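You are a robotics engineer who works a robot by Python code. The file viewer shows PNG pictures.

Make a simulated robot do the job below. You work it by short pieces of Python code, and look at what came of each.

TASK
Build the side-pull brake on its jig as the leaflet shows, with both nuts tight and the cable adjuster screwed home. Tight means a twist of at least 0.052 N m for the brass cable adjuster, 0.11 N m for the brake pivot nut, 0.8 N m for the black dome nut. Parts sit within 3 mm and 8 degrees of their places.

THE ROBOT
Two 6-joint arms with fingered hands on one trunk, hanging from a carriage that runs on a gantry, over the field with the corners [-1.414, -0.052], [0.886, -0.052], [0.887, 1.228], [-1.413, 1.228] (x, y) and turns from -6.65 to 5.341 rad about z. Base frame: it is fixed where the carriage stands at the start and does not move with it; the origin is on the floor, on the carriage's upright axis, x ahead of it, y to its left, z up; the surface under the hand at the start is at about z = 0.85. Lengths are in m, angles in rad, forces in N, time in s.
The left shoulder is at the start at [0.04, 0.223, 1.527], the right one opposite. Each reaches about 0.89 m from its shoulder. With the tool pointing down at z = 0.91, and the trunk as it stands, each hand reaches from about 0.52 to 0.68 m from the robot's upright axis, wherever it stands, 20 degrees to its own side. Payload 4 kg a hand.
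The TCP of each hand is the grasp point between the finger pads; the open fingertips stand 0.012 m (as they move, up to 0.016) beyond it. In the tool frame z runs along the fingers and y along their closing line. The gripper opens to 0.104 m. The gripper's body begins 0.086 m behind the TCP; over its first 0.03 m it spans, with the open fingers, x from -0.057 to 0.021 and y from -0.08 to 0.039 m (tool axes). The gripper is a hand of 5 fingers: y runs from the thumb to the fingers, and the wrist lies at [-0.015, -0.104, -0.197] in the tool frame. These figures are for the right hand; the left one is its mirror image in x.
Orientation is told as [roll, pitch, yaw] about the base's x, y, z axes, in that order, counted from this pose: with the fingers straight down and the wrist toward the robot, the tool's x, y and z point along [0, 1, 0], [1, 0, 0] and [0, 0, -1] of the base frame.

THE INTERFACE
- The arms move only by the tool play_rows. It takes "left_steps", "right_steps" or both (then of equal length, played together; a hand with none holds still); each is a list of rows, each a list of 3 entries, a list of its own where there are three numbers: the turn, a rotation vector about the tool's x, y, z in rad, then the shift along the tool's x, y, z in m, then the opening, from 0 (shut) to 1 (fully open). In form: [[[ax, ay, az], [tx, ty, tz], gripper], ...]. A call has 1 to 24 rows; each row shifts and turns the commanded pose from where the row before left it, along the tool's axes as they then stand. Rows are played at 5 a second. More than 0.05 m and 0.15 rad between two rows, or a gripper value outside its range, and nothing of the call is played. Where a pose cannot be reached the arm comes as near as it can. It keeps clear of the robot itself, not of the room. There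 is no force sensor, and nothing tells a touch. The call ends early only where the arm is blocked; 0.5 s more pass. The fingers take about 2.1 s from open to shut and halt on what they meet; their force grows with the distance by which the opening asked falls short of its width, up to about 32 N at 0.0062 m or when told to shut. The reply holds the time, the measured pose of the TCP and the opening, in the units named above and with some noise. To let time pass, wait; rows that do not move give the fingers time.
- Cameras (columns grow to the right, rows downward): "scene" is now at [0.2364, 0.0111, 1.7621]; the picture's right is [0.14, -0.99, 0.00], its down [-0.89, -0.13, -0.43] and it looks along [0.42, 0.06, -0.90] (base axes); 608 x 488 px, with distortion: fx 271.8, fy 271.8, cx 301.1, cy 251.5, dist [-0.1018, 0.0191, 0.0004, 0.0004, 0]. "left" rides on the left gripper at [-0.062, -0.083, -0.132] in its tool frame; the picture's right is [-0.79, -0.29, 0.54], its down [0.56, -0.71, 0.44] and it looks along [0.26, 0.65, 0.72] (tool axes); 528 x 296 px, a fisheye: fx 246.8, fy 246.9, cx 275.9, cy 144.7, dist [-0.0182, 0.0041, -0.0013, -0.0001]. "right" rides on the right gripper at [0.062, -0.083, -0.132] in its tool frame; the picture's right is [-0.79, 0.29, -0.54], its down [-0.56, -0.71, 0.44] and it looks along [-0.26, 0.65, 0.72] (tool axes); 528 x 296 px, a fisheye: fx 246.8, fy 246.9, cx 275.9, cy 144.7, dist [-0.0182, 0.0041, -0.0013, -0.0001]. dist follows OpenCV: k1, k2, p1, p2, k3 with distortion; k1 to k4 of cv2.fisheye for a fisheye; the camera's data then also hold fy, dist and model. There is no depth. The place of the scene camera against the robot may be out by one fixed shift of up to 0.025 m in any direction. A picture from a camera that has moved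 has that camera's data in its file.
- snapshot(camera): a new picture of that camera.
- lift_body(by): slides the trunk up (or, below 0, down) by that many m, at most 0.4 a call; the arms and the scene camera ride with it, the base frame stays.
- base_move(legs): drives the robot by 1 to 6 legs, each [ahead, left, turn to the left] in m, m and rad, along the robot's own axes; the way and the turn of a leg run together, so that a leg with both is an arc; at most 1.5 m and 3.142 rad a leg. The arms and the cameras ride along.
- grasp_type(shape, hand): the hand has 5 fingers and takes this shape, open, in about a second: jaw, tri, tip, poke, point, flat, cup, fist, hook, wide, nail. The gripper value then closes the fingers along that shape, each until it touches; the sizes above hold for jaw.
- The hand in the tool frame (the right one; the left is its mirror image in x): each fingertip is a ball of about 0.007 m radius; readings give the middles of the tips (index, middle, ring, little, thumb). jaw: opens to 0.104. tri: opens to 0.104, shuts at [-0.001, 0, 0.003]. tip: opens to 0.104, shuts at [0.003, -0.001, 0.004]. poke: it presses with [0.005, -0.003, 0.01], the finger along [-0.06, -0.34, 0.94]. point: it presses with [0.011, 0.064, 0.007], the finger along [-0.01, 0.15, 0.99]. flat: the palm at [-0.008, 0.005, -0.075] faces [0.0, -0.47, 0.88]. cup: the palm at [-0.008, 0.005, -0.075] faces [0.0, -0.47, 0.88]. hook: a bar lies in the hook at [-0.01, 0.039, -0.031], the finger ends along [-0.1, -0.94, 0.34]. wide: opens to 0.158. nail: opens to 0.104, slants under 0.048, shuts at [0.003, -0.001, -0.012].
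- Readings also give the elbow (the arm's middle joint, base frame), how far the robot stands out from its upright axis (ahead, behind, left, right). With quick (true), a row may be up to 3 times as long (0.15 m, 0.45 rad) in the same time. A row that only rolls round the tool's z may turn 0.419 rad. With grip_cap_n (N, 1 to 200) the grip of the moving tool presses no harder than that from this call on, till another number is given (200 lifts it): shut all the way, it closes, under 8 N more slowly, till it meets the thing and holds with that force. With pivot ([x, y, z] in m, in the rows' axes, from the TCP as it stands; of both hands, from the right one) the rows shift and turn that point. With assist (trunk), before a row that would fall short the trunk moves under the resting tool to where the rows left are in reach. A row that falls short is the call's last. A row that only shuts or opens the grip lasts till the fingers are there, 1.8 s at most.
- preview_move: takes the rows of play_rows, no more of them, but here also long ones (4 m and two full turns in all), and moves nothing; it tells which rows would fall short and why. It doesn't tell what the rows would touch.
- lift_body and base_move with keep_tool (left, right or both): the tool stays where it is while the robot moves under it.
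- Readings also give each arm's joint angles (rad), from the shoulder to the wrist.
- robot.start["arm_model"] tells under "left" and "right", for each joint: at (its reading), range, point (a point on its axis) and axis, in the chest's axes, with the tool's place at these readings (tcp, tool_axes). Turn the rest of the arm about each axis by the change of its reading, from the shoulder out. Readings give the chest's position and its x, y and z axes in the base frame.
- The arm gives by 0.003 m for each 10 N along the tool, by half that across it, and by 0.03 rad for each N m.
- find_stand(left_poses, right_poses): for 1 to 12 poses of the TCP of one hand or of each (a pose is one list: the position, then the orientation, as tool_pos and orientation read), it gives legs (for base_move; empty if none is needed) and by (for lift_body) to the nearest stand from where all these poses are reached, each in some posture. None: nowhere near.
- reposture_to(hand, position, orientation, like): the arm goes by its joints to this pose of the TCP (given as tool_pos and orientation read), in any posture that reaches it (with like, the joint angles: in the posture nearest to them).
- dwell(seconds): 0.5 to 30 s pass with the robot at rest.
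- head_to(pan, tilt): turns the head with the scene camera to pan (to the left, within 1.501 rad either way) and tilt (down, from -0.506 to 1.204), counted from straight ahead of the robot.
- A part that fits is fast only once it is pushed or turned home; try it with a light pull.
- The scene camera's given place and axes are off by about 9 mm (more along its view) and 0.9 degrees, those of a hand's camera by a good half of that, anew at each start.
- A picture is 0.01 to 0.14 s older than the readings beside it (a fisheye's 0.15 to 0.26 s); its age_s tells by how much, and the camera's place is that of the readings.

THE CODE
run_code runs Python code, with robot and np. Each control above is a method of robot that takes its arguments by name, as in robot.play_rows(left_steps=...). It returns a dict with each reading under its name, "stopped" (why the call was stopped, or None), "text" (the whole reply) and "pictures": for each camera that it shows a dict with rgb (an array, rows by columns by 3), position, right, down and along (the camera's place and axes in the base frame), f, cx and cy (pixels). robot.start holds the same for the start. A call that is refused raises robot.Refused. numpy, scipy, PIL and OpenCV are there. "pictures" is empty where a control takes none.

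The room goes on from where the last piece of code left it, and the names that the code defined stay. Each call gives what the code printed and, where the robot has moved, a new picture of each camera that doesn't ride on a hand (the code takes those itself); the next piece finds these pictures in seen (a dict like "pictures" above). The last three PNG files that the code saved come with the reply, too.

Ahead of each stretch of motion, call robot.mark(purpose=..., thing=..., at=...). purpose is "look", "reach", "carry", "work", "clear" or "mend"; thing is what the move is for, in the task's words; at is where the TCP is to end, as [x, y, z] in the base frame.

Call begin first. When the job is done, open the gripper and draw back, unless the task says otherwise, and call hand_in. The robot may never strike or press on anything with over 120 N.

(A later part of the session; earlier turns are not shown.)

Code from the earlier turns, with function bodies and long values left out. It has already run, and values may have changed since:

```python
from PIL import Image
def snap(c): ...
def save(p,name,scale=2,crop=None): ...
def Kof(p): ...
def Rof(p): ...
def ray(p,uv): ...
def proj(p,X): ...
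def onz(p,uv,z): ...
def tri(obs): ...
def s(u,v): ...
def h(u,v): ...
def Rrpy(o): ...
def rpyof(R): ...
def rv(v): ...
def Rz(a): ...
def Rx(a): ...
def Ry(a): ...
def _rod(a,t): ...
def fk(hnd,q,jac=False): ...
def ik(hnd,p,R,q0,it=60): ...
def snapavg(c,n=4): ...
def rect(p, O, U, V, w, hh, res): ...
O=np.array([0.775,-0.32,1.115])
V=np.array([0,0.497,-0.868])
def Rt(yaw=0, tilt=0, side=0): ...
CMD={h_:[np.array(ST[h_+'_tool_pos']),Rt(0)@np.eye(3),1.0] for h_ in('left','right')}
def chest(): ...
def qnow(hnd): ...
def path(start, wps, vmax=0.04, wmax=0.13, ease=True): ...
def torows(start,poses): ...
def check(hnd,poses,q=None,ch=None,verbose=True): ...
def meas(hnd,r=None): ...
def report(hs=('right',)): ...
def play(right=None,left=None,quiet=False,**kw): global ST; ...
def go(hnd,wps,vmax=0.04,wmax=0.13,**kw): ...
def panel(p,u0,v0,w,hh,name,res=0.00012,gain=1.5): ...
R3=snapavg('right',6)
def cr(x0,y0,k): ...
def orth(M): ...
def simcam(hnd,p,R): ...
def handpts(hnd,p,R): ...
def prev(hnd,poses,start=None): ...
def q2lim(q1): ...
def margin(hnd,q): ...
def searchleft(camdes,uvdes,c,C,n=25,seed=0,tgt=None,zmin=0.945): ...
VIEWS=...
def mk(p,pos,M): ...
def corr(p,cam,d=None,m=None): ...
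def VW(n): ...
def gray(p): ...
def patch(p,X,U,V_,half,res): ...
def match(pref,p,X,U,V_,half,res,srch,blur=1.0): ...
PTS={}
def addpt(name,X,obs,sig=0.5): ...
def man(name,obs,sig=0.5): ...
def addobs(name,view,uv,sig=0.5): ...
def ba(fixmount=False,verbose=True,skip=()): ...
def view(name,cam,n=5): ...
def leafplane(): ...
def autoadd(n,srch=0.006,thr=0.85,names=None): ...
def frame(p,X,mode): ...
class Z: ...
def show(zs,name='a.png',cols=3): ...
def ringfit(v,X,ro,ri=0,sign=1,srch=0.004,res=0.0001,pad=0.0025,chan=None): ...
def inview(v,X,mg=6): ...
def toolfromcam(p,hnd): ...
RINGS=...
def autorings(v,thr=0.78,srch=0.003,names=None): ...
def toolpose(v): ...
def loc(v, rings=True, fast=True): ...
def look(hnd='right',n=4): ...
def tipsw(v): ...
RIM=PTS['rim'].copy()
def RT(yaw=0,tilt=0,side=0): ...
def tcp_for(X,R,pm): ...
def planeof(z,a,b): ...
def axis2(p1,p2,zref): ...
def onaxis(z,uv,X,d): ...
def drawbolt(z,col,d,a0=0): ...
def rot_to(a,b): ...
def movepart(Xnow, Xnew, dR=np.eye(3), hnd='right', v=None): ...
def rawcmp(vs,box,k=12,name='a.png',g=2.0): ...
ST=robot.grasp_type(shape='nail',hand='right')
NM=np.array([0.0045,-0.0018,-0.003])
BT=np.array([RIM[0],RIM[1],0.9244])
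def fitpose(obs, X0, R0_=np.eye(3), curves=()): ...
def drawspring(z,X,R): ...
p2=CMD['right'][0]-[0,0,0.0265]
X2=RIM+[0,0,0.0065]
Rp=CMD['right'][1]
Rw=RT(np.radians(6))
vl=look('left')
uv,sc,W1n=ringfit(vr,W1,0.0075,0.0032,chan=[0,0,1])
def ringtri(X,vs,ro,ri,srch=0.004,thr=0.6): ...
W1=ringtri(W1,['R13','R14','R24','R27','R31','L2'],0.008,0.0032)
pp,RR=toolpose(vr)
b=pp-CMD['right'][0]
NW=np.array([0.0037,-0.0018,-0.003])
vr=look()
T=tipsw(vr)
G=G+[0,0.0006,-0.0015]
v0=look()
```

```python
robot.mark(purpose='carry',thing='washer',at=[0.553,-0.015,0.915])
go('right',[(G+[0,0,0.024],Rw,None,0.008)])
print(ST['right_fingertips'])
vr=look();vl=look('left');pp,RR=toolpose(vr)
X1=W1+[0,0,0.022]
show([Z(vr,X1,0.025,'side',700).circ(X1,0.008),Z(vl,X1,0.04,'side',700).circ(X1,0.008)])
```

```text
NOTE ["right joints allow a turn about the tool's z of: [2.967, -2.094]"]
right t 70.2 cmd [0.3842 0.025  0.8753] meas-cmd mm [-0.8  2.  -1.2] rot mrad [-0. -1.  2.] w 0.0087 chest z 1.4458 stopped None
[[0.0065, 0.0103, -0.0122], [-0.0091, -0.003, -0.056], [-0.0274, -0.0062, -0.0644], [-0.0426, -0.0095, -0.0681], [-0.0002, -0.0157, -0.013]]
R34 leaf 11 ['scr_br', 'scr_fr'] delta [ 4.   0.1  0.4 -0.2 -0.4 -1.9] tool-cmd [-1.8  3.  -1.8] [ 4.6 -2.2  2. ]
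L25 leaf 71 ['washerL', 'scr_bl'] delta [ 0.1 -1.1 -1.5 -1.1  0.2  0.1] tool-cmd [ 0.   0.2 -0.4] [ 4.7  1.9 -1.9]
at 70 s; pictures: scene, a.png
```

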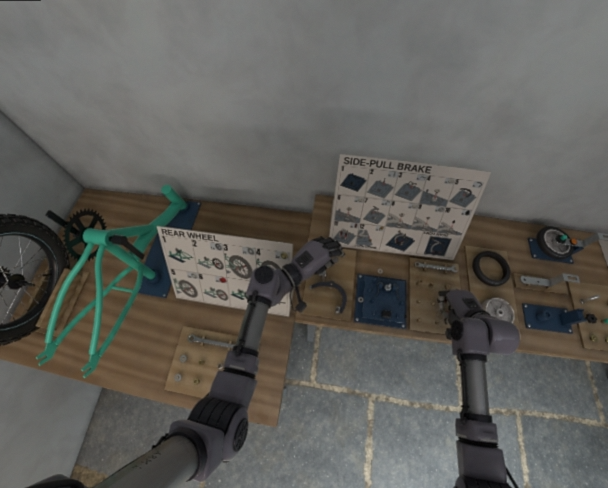

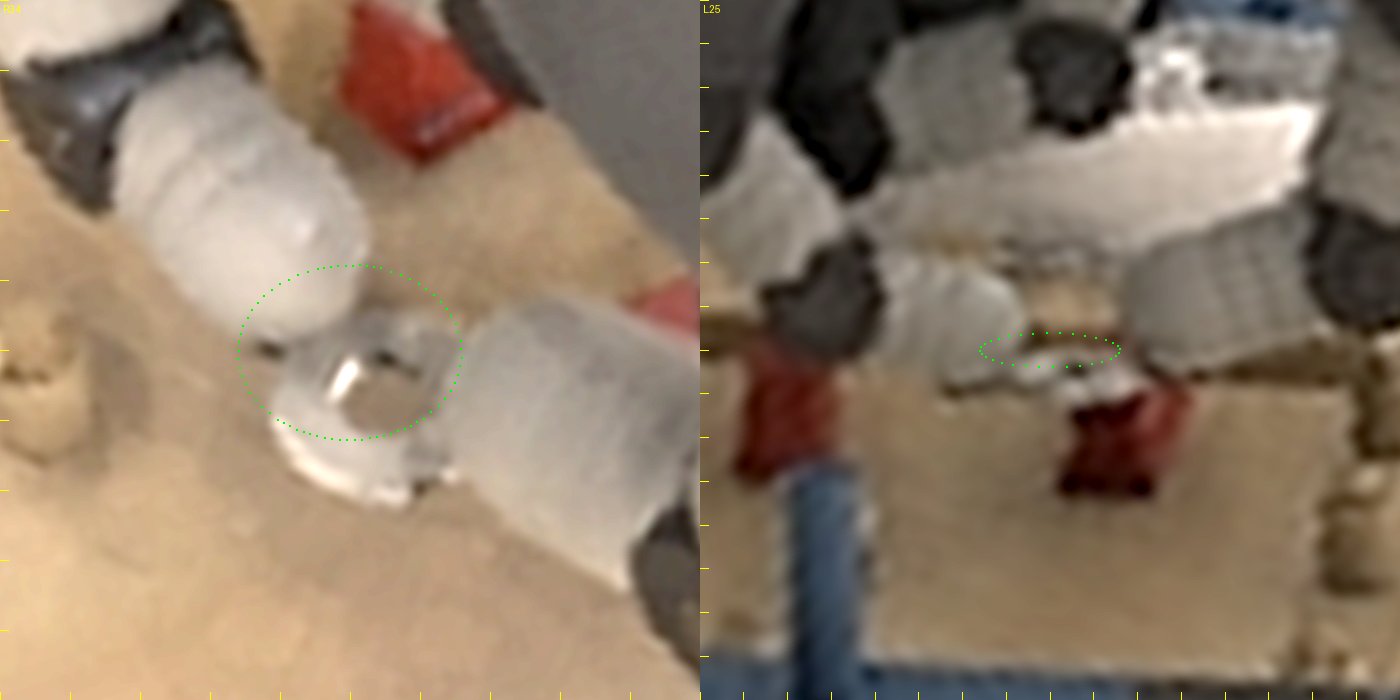

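```python
BIAS=np.array([-0.0006,0.0007,-0.001])
Rj=RT(np.radians(22));WT=np.array([0.0035,-0.0028,-0.003])
H=tcp_for(BT+[0,0,0.007],Rj,WT)
go('right',[(G+[0.01,-0.002,0.048],Rw,None,0.025),(G+0.3*(H-G)*[1,1,0]+[0,0,0.082],RT(0.2),None,0.04),(H+[-0.02,0.004,0.004],Rj,None,0.04),(H,Rj,None,0.012)])
print(ST['right_fingertips'])
vr=look();vl=look('left')
X1=BT+[0,0,0.007]
ZC=[Z(v,X1-[0,0,0.003],0.02,'side',800).circ(X1,0.008).circ(BT,0.003,(255,0,0)) for v in(vr,vl)];show(ZC)
```

```text
NOTE ["right joints allow a turn about the tool's z of: [0.175, -2.269]"]
right t 72.5 cmd [ 0.5532 -0.0167  0.9294] meas-cmd mm [-0.3  0.9 -0.2] rot mrad [ 1.  5. -5.] w 0.0087 chest z 1.4458 stopped None
[[0.0065, 0.0103, -0.0122], [-0.0105, -0.0018, -0.0577], [-0.0268, -0.0046, -0.0634], [-0.043, -0.0081, -0.0689], [-0.0002, -0.0157, -0.013]]
R35 leaf 42 ['washerB', 'scr_bl', 'scr_fl'] delta [ 0.3  0.2 -1.5 -1.   0.6 -0.6] tool-cmd [-0.8  1.2 -1.3] [ 2.1  3.3 -5.5]
L26 leaf 67 ['washerL', 'scr_bl'] delta [-0.1 -1.3 -1.  -0.8  0.1  0.1] tool-cmd [ 0.3  0.1 -0.5] [ 4.5  1.7 -1.3]
at 72 s; pictures: scene, a.png
```

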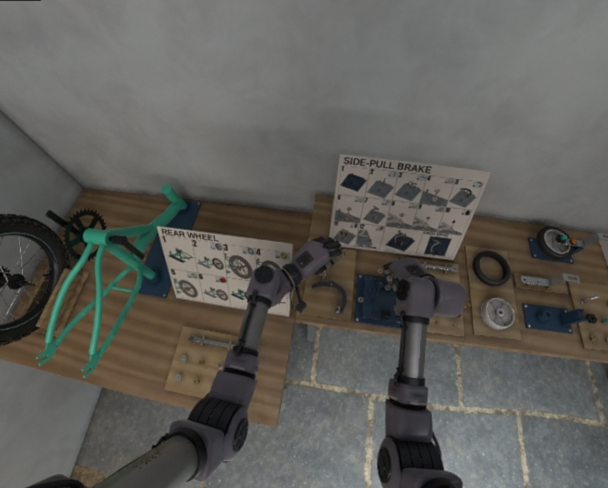

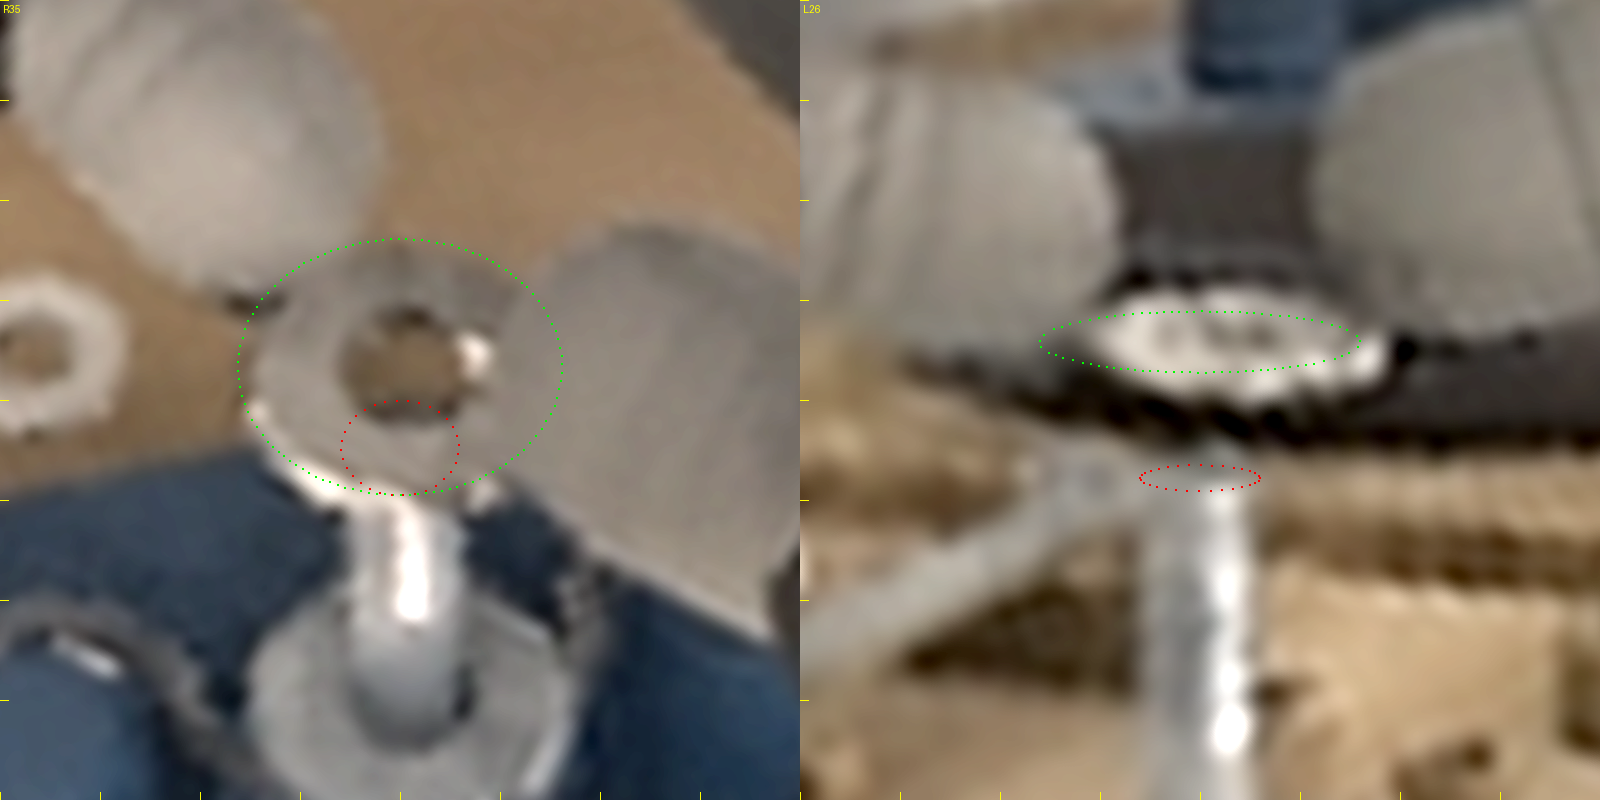

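```python
def tri2(Zs,a,b):
    X,res=tri([(Zs[0].p,Zs[0].uv(*a)),(Zs[1].p,Zs[1].uv(b[0]-Zs[0].size,b[1]))]);print('tri',X,res);return X
Xw=tri2(ZC,(408,363),(1232,335));Xb=tri2(ZC,(407,443),(1200,472))
dlt=np.r_[(Xb-Xw)[:2],0];print(dlt)
p1=CMD['right'][0]+dlt
go('right',[(p1-[0,0,0.002],None,None),(p1-[0,0,0.003],None,None),(p1-[0,0,0.013],None,None,0.0034)])
print(ST['right_fingertips'])
vr=look();vl=look('left')
X1=np.r_[Xb[:2],Xw[2]-0.013]
ZC=[Z(v,X1,0.02,'side',700).circ(X1,0.008).circ(BT,0.003,(255,0,0)) for v in(vr,vl)];show(ZC)
```

```text
tri [ 0.5544 -0.011   0.932 ] [array([-0.5,  0.6]), array([-0.5, -0.1])]
tri [ 0.5544 -0.0122  0.9246] [array([ 0.1, -0.1]), array([0.1, 0. ])]
[-0.0001 -0.0013  0.    ]
NOTE ["right joints allow a turn about the tool's z of: [0.175, -2.094]"]
right t 74.0 cmd [ 0.5531 -0.018   0.9164] meas-cmd mm [-0.9  0.6 -0. ] rot mrad [-1.  4. -5.] w 0.0087 chest z 1.4458 stopped None
[[0.0065, 0.0103, -0.0122], [-0.0105, -0.0018, -0.0577], [-0.0268, -0.0046, -0.0634], [-0.043, -0.0081, -0.0689], [-0.0002, -0.0157, -0.013]]
R36 leaf 36 ['washerB', 'scr_bl', 'scr_fl'] delta [ 1.2  1.  -0.7 -1.3 -0.6 -1.1] tool-cmd [-1.1  1.2 -1.5] [ 1.5  3.2 -6.7]
L27 leaf 63 ['washerL', 'scr_bl'] delta [ 0.4 -0.8 -1.8 -1.1  0.2  0.1] tool-cmd [ 0.1  0.2 -0.4] [ 4.9  2.  -2.2]
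at 74 s; pictures: scene, a.png
```

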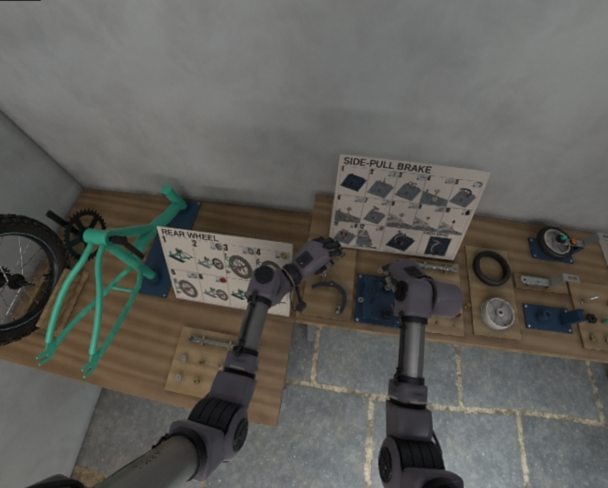

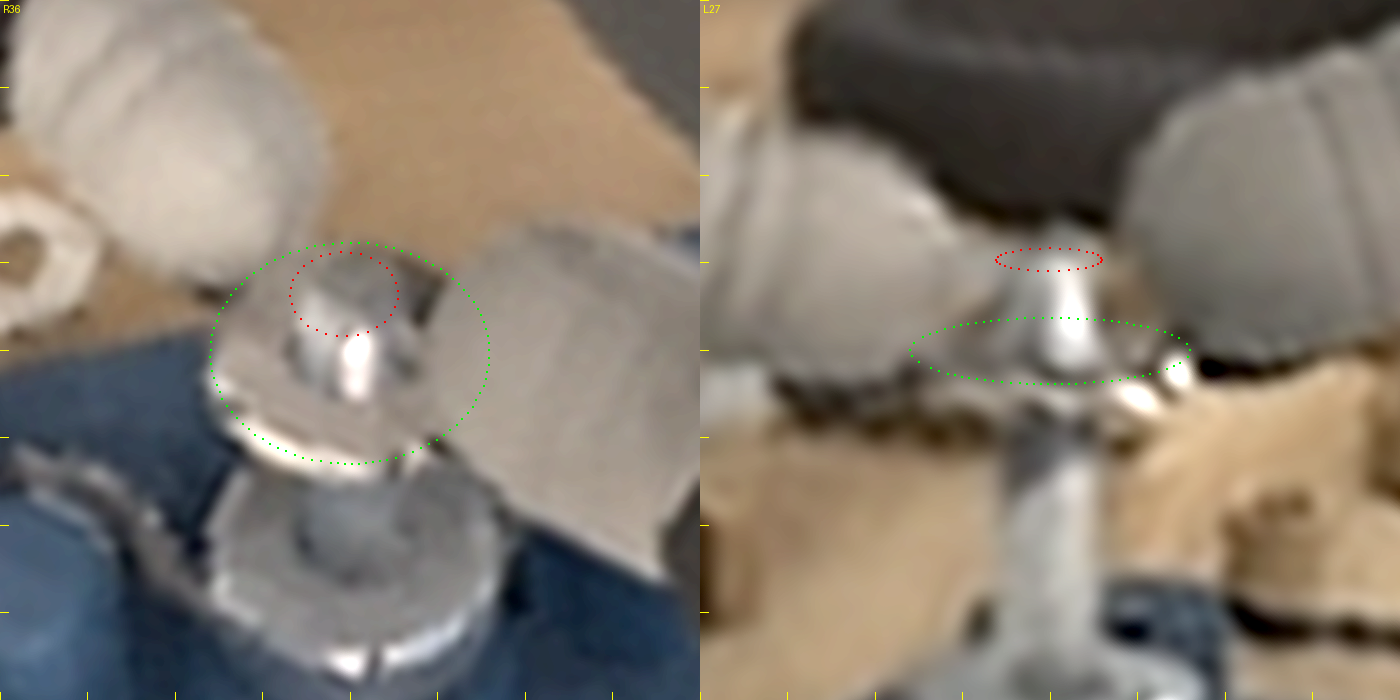

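```python
p2=CMD['right'][0]-[0,0,0.0155]
go('right',[(p2,None,None,0.0055)],quiet=True)
robot.mark(purpose='clear',thing='washer',at=(p2+[0,0,0.04]).round(4).tolist())
go('right',[(p2,None,0.22),(p2+[0,0,0.012],None,0.22,0.006),(p2+[0,0,0.04],None,0.22,0.015)])
vr=look();vl=look('left')
X1=RIM+[0,0,0.0085]
ZC=[Z(v,X1+[0,0,0.005],0.025,'side',700).circ(X1,0.008).circ(BT,0.003,(255,0,0)) for v in(vr,vl)];show(ZC)
save(VIEWS[vr][1],'r.png',2.5)
DH=PTS['darkhole']
show([Z(v,DH+[-0.005,0.03,0],0.07,m,800) for v,m in(('R18','top'),('R1','top'),('L0','top'),('R18','side'))],'b.png',2)
```

```text
NOTE ["right joints allow a turn about the tool's z of: [0.175, -1.92]"]
NOTE ["right joints allow a turn about the tool's z of: [0.175, -2.793]"]
right t 77.3 cmd [ 0.5531 -0.018   0.9409] meas-cmd mm [-1.6  1.3 -1. ] rot mrad [ 0.  4. -6.] w 0.0229 chest z 1.4458 stopped None
R37 leaf 43 ['washerB', 'scr_bl', 'scr_fl'] delta [ 0.7 -0.3  0.6  0.3 -0.8 -1.3] tool-cmd [-1.1  1.9 -2.7] [ 1.7  2.5 -5.1]
L28 leaf 66 ['washerL', 'scr_bl'] delta [ 0.2 -0.7 -1.7 -1.3  0.1  0.2] tool-cmd [-0.   0.1 -0.4] [ 4.8  2.1 -2.2]
at 77 s; pictures: scene, a.png, r.png, b.png
```

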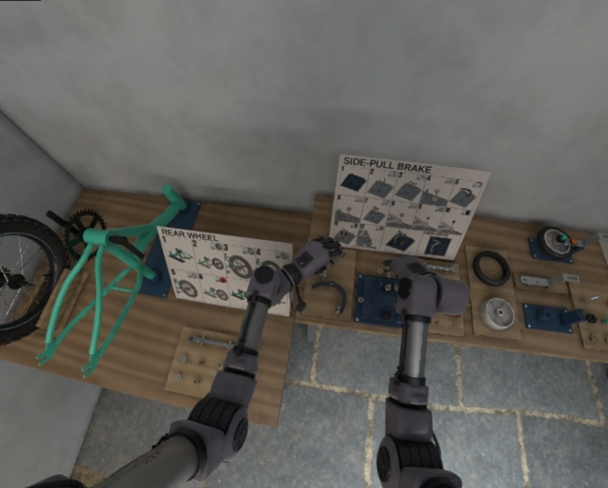

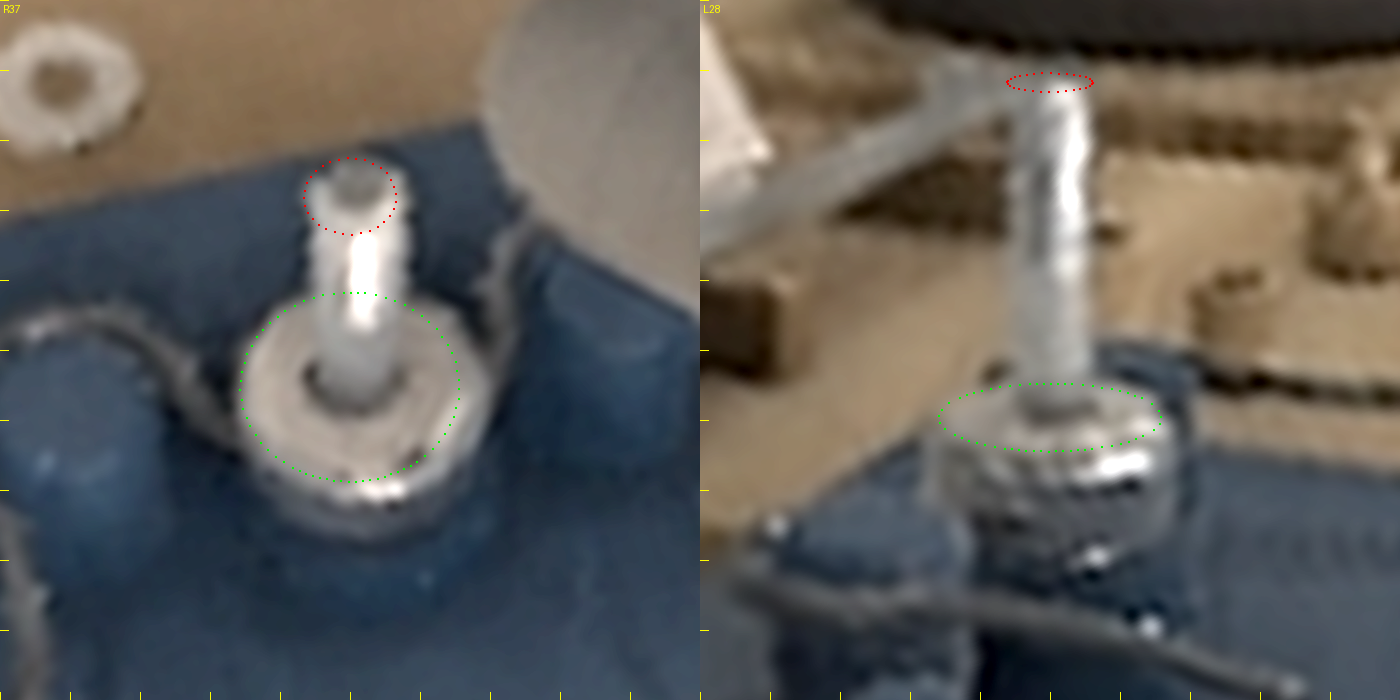

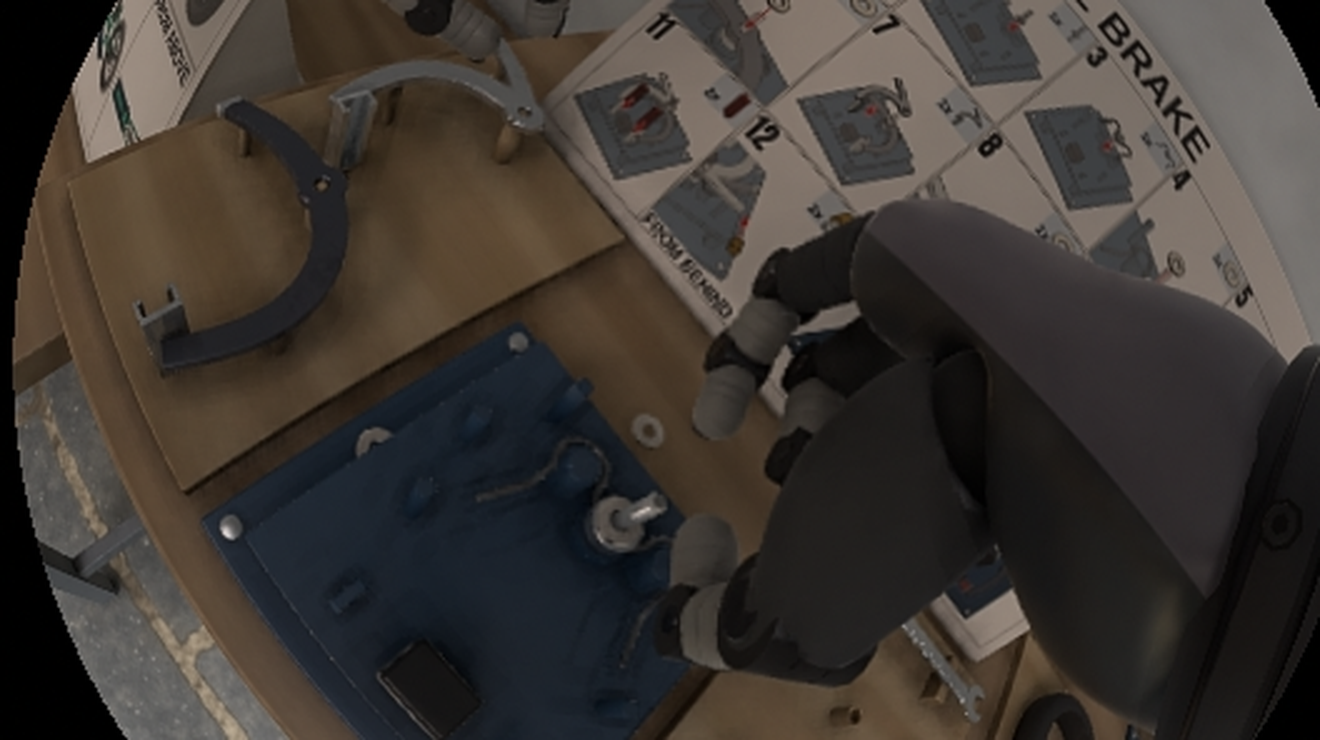

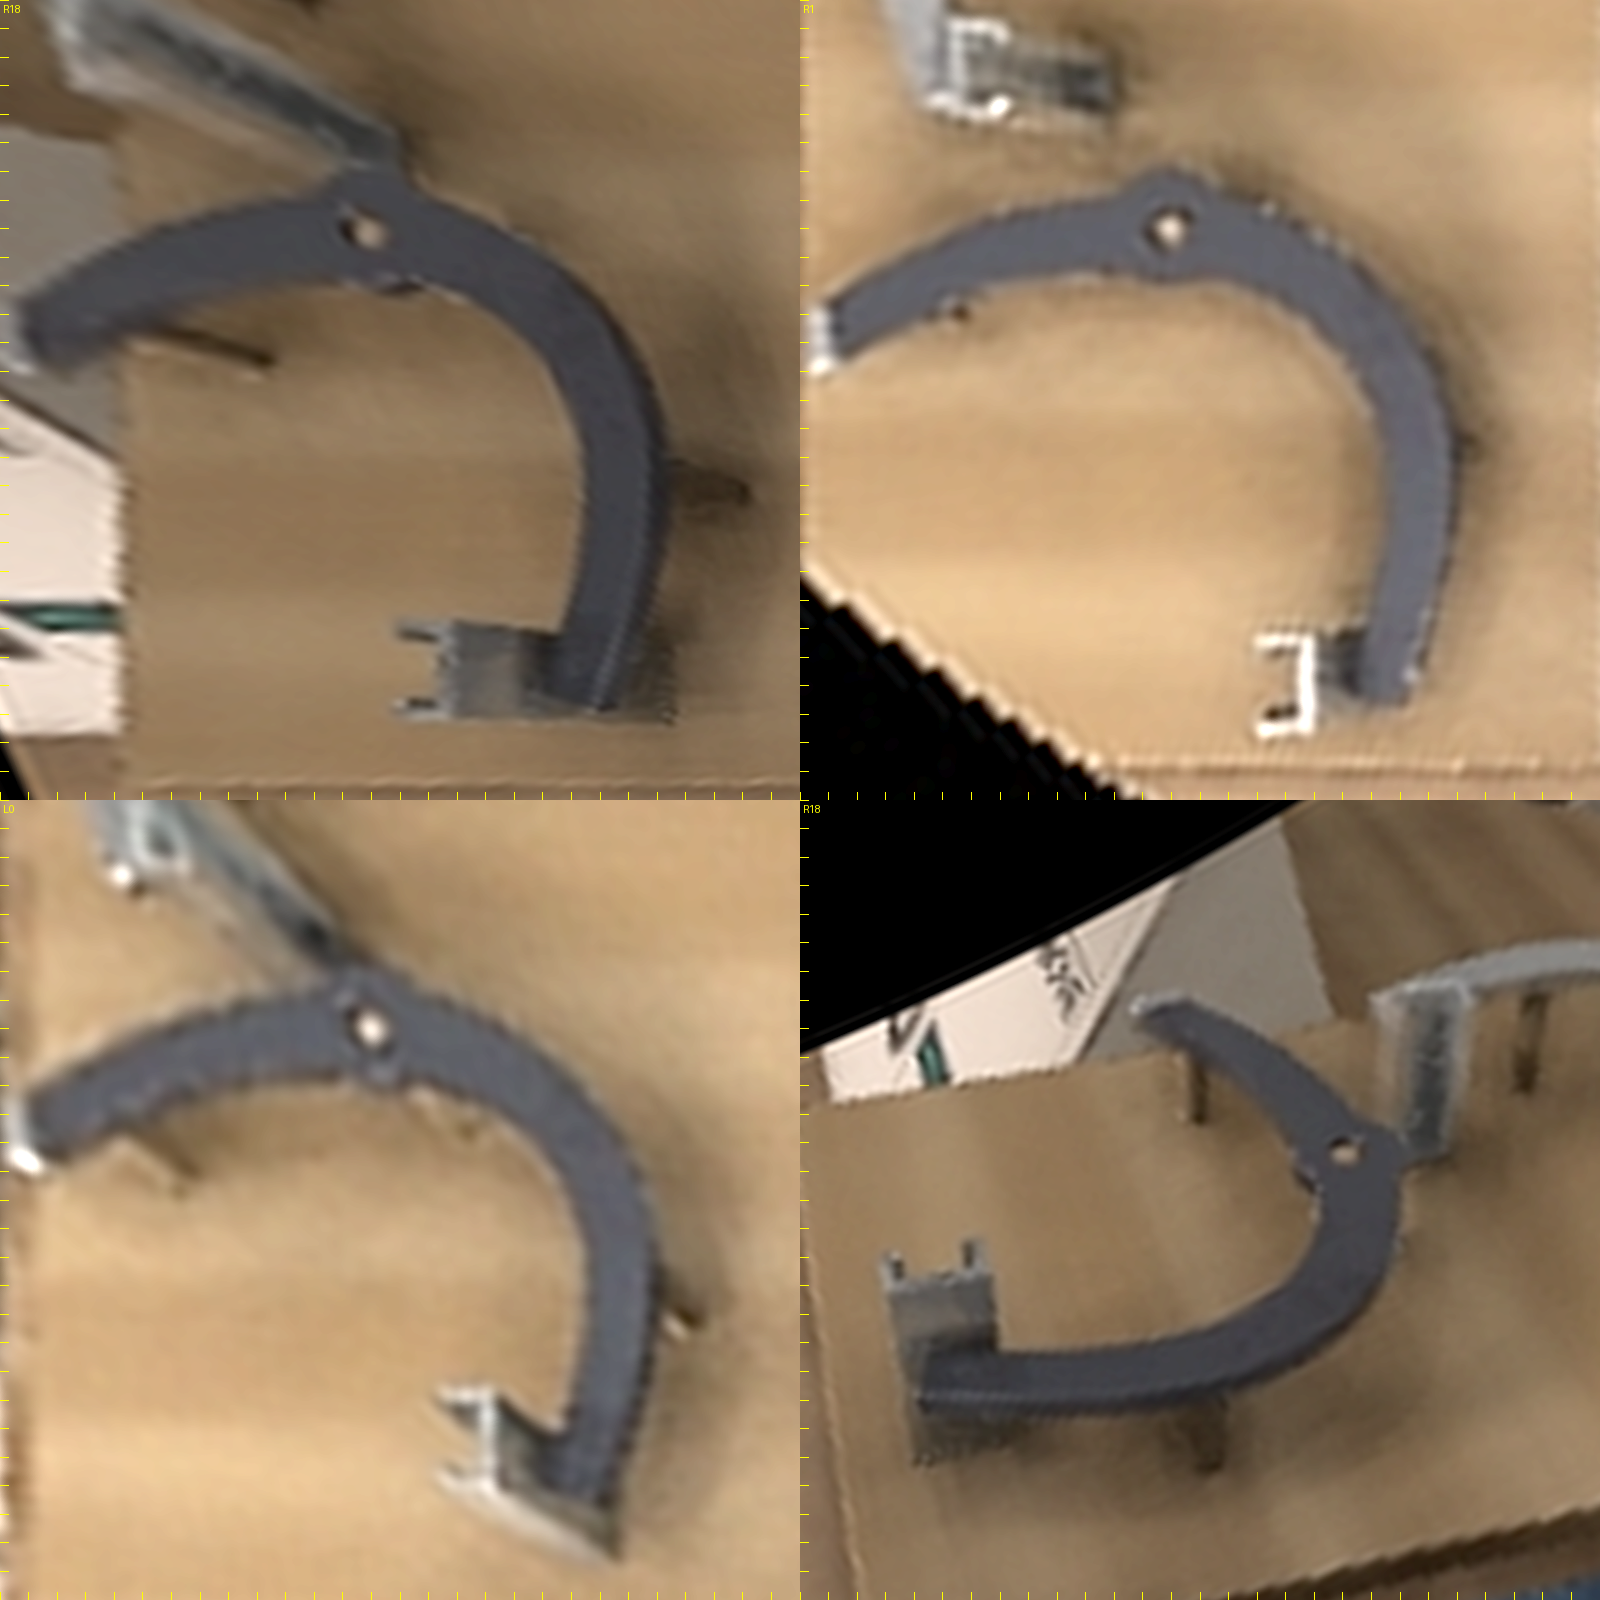

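```python
SH=PTS['silverhole'].copy()
show([Z(v,SH+[0.025,0.025,0],0.07,m,800) for v,m in(('R1','top'),('L1','top'),('R37','top'),('R2','top'))],'a.png',2)
show([Z(v,[0.56,0.02,0.88],0.08,'top',900) for v in('R37','R1')],'b.png',2)
panel(R3,0.345,0.225,0.085,0.085,'c.png',0.0001)
a=rect(VW('R31'),O+0.33*np.array([-1,0,0])+0.21*V+[0,0.012,0.007],[-1,0,0],V,0.11,0.11,0.00012);Image.fromarray(np.clip(a*2.0,0,255).astype(np.uint8)).save('c.png')
```

```text
at 77 s; pictures: a.png, b.png, c.png
```

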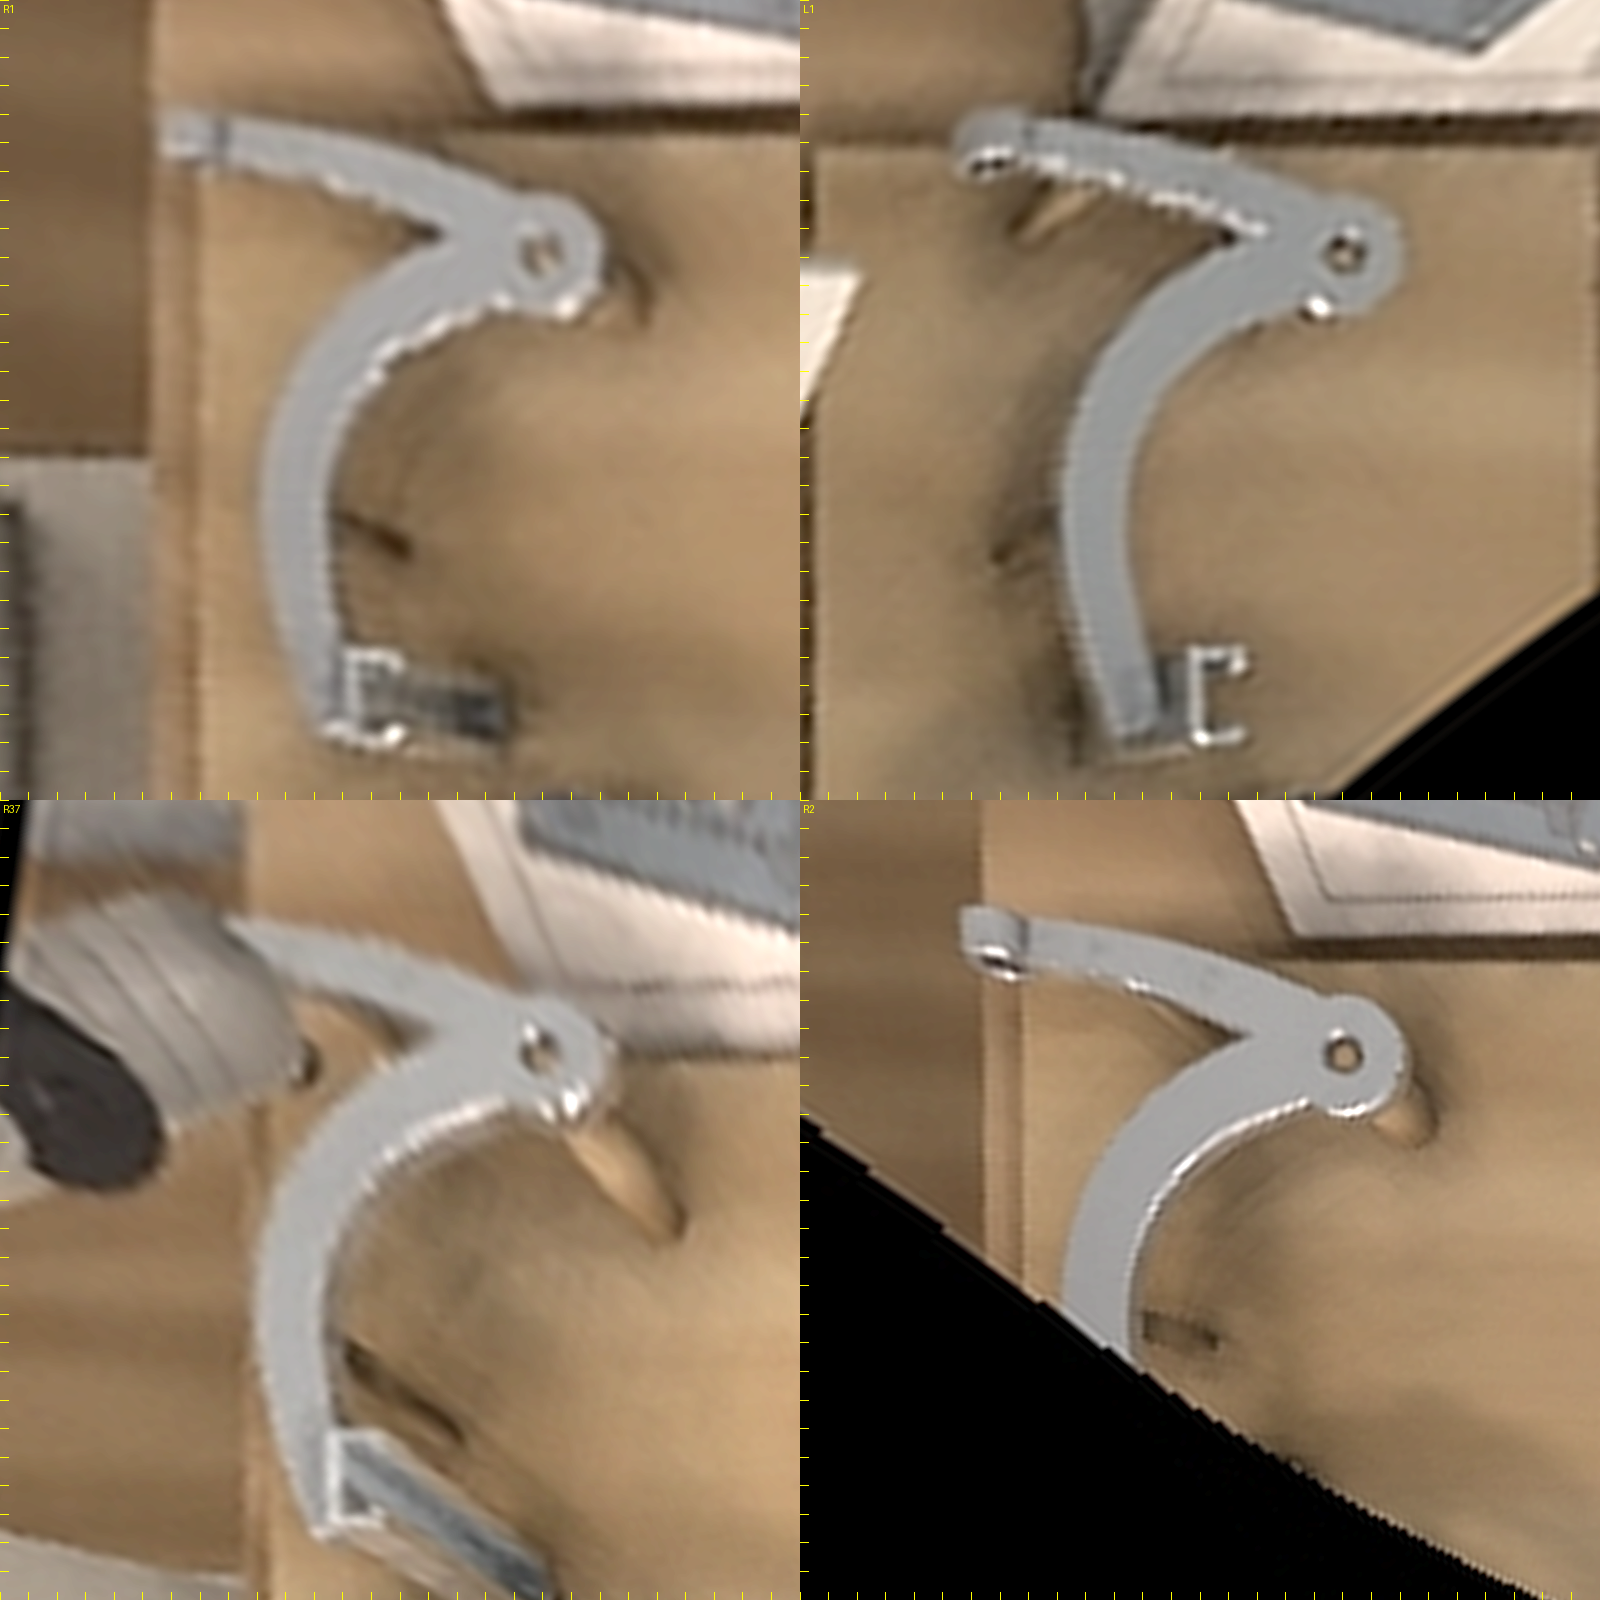

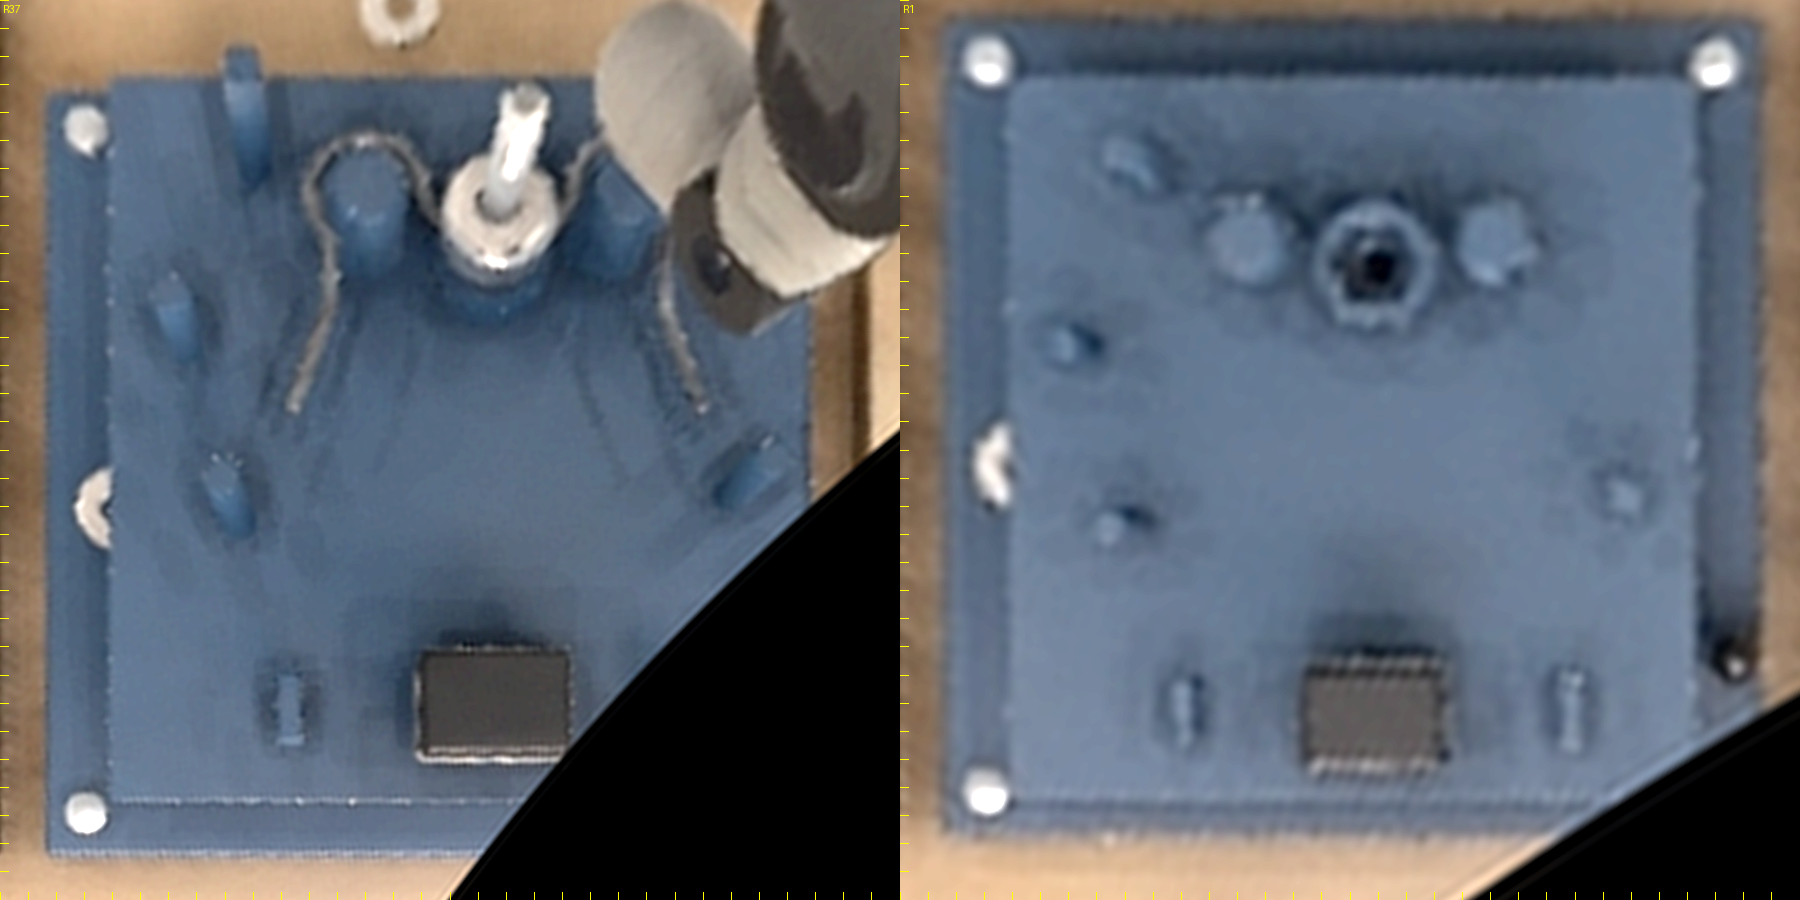

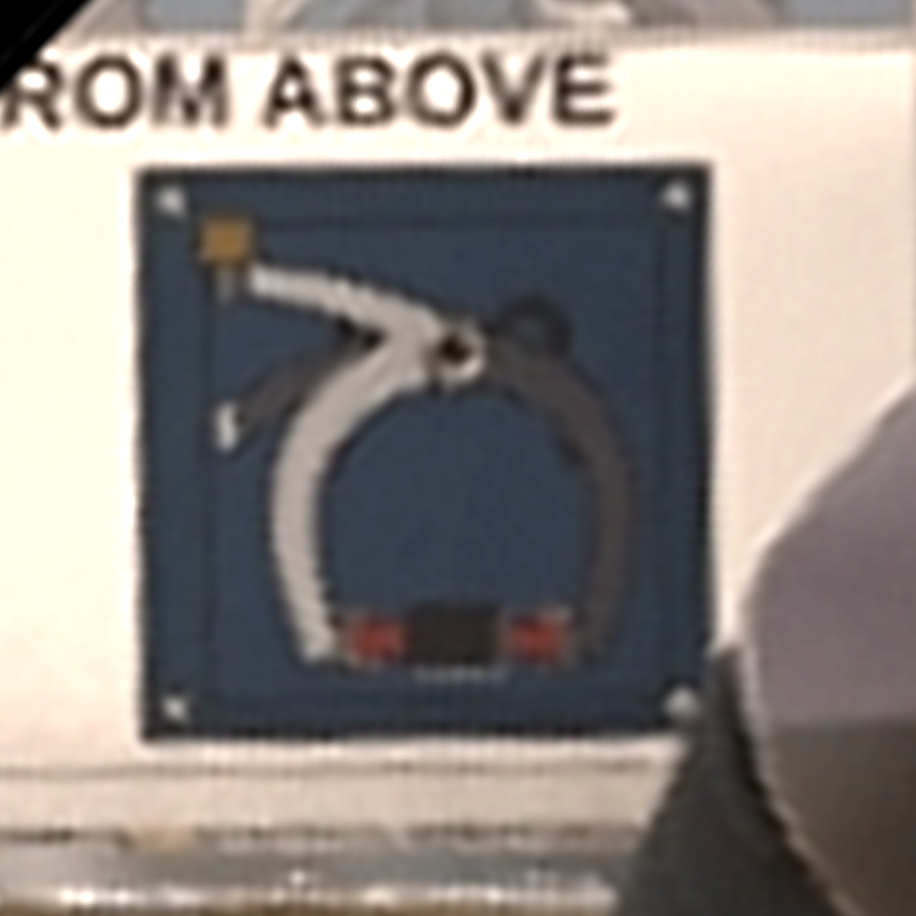

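```python
WLp=PTS['washerL'].copy()
ZF=[Z('L2',WLp+[0,0,0.008],0.04,'side',600),Z('L28',WLp+[0,0,0.008],0.04,'side',600),Z('S1',WLp,0.04,'side',600),Z('R37',WLp,0.04,'side',600),Z('R1',WLp,0.04,'side',600),Z('R0',[0.58,-0.05,0.86],0.04,'side',600)]
show(ZF,'a.png')
DN=np.array([0.492,0.054,0.858])
ZD=[Z(v,DN,0.03,'side',600) for v in('R31','R33','R12','R21','R24','R13')];show(ZD,'b.png')
```

```text
at 77 s; pictures: a.png, b.png
```

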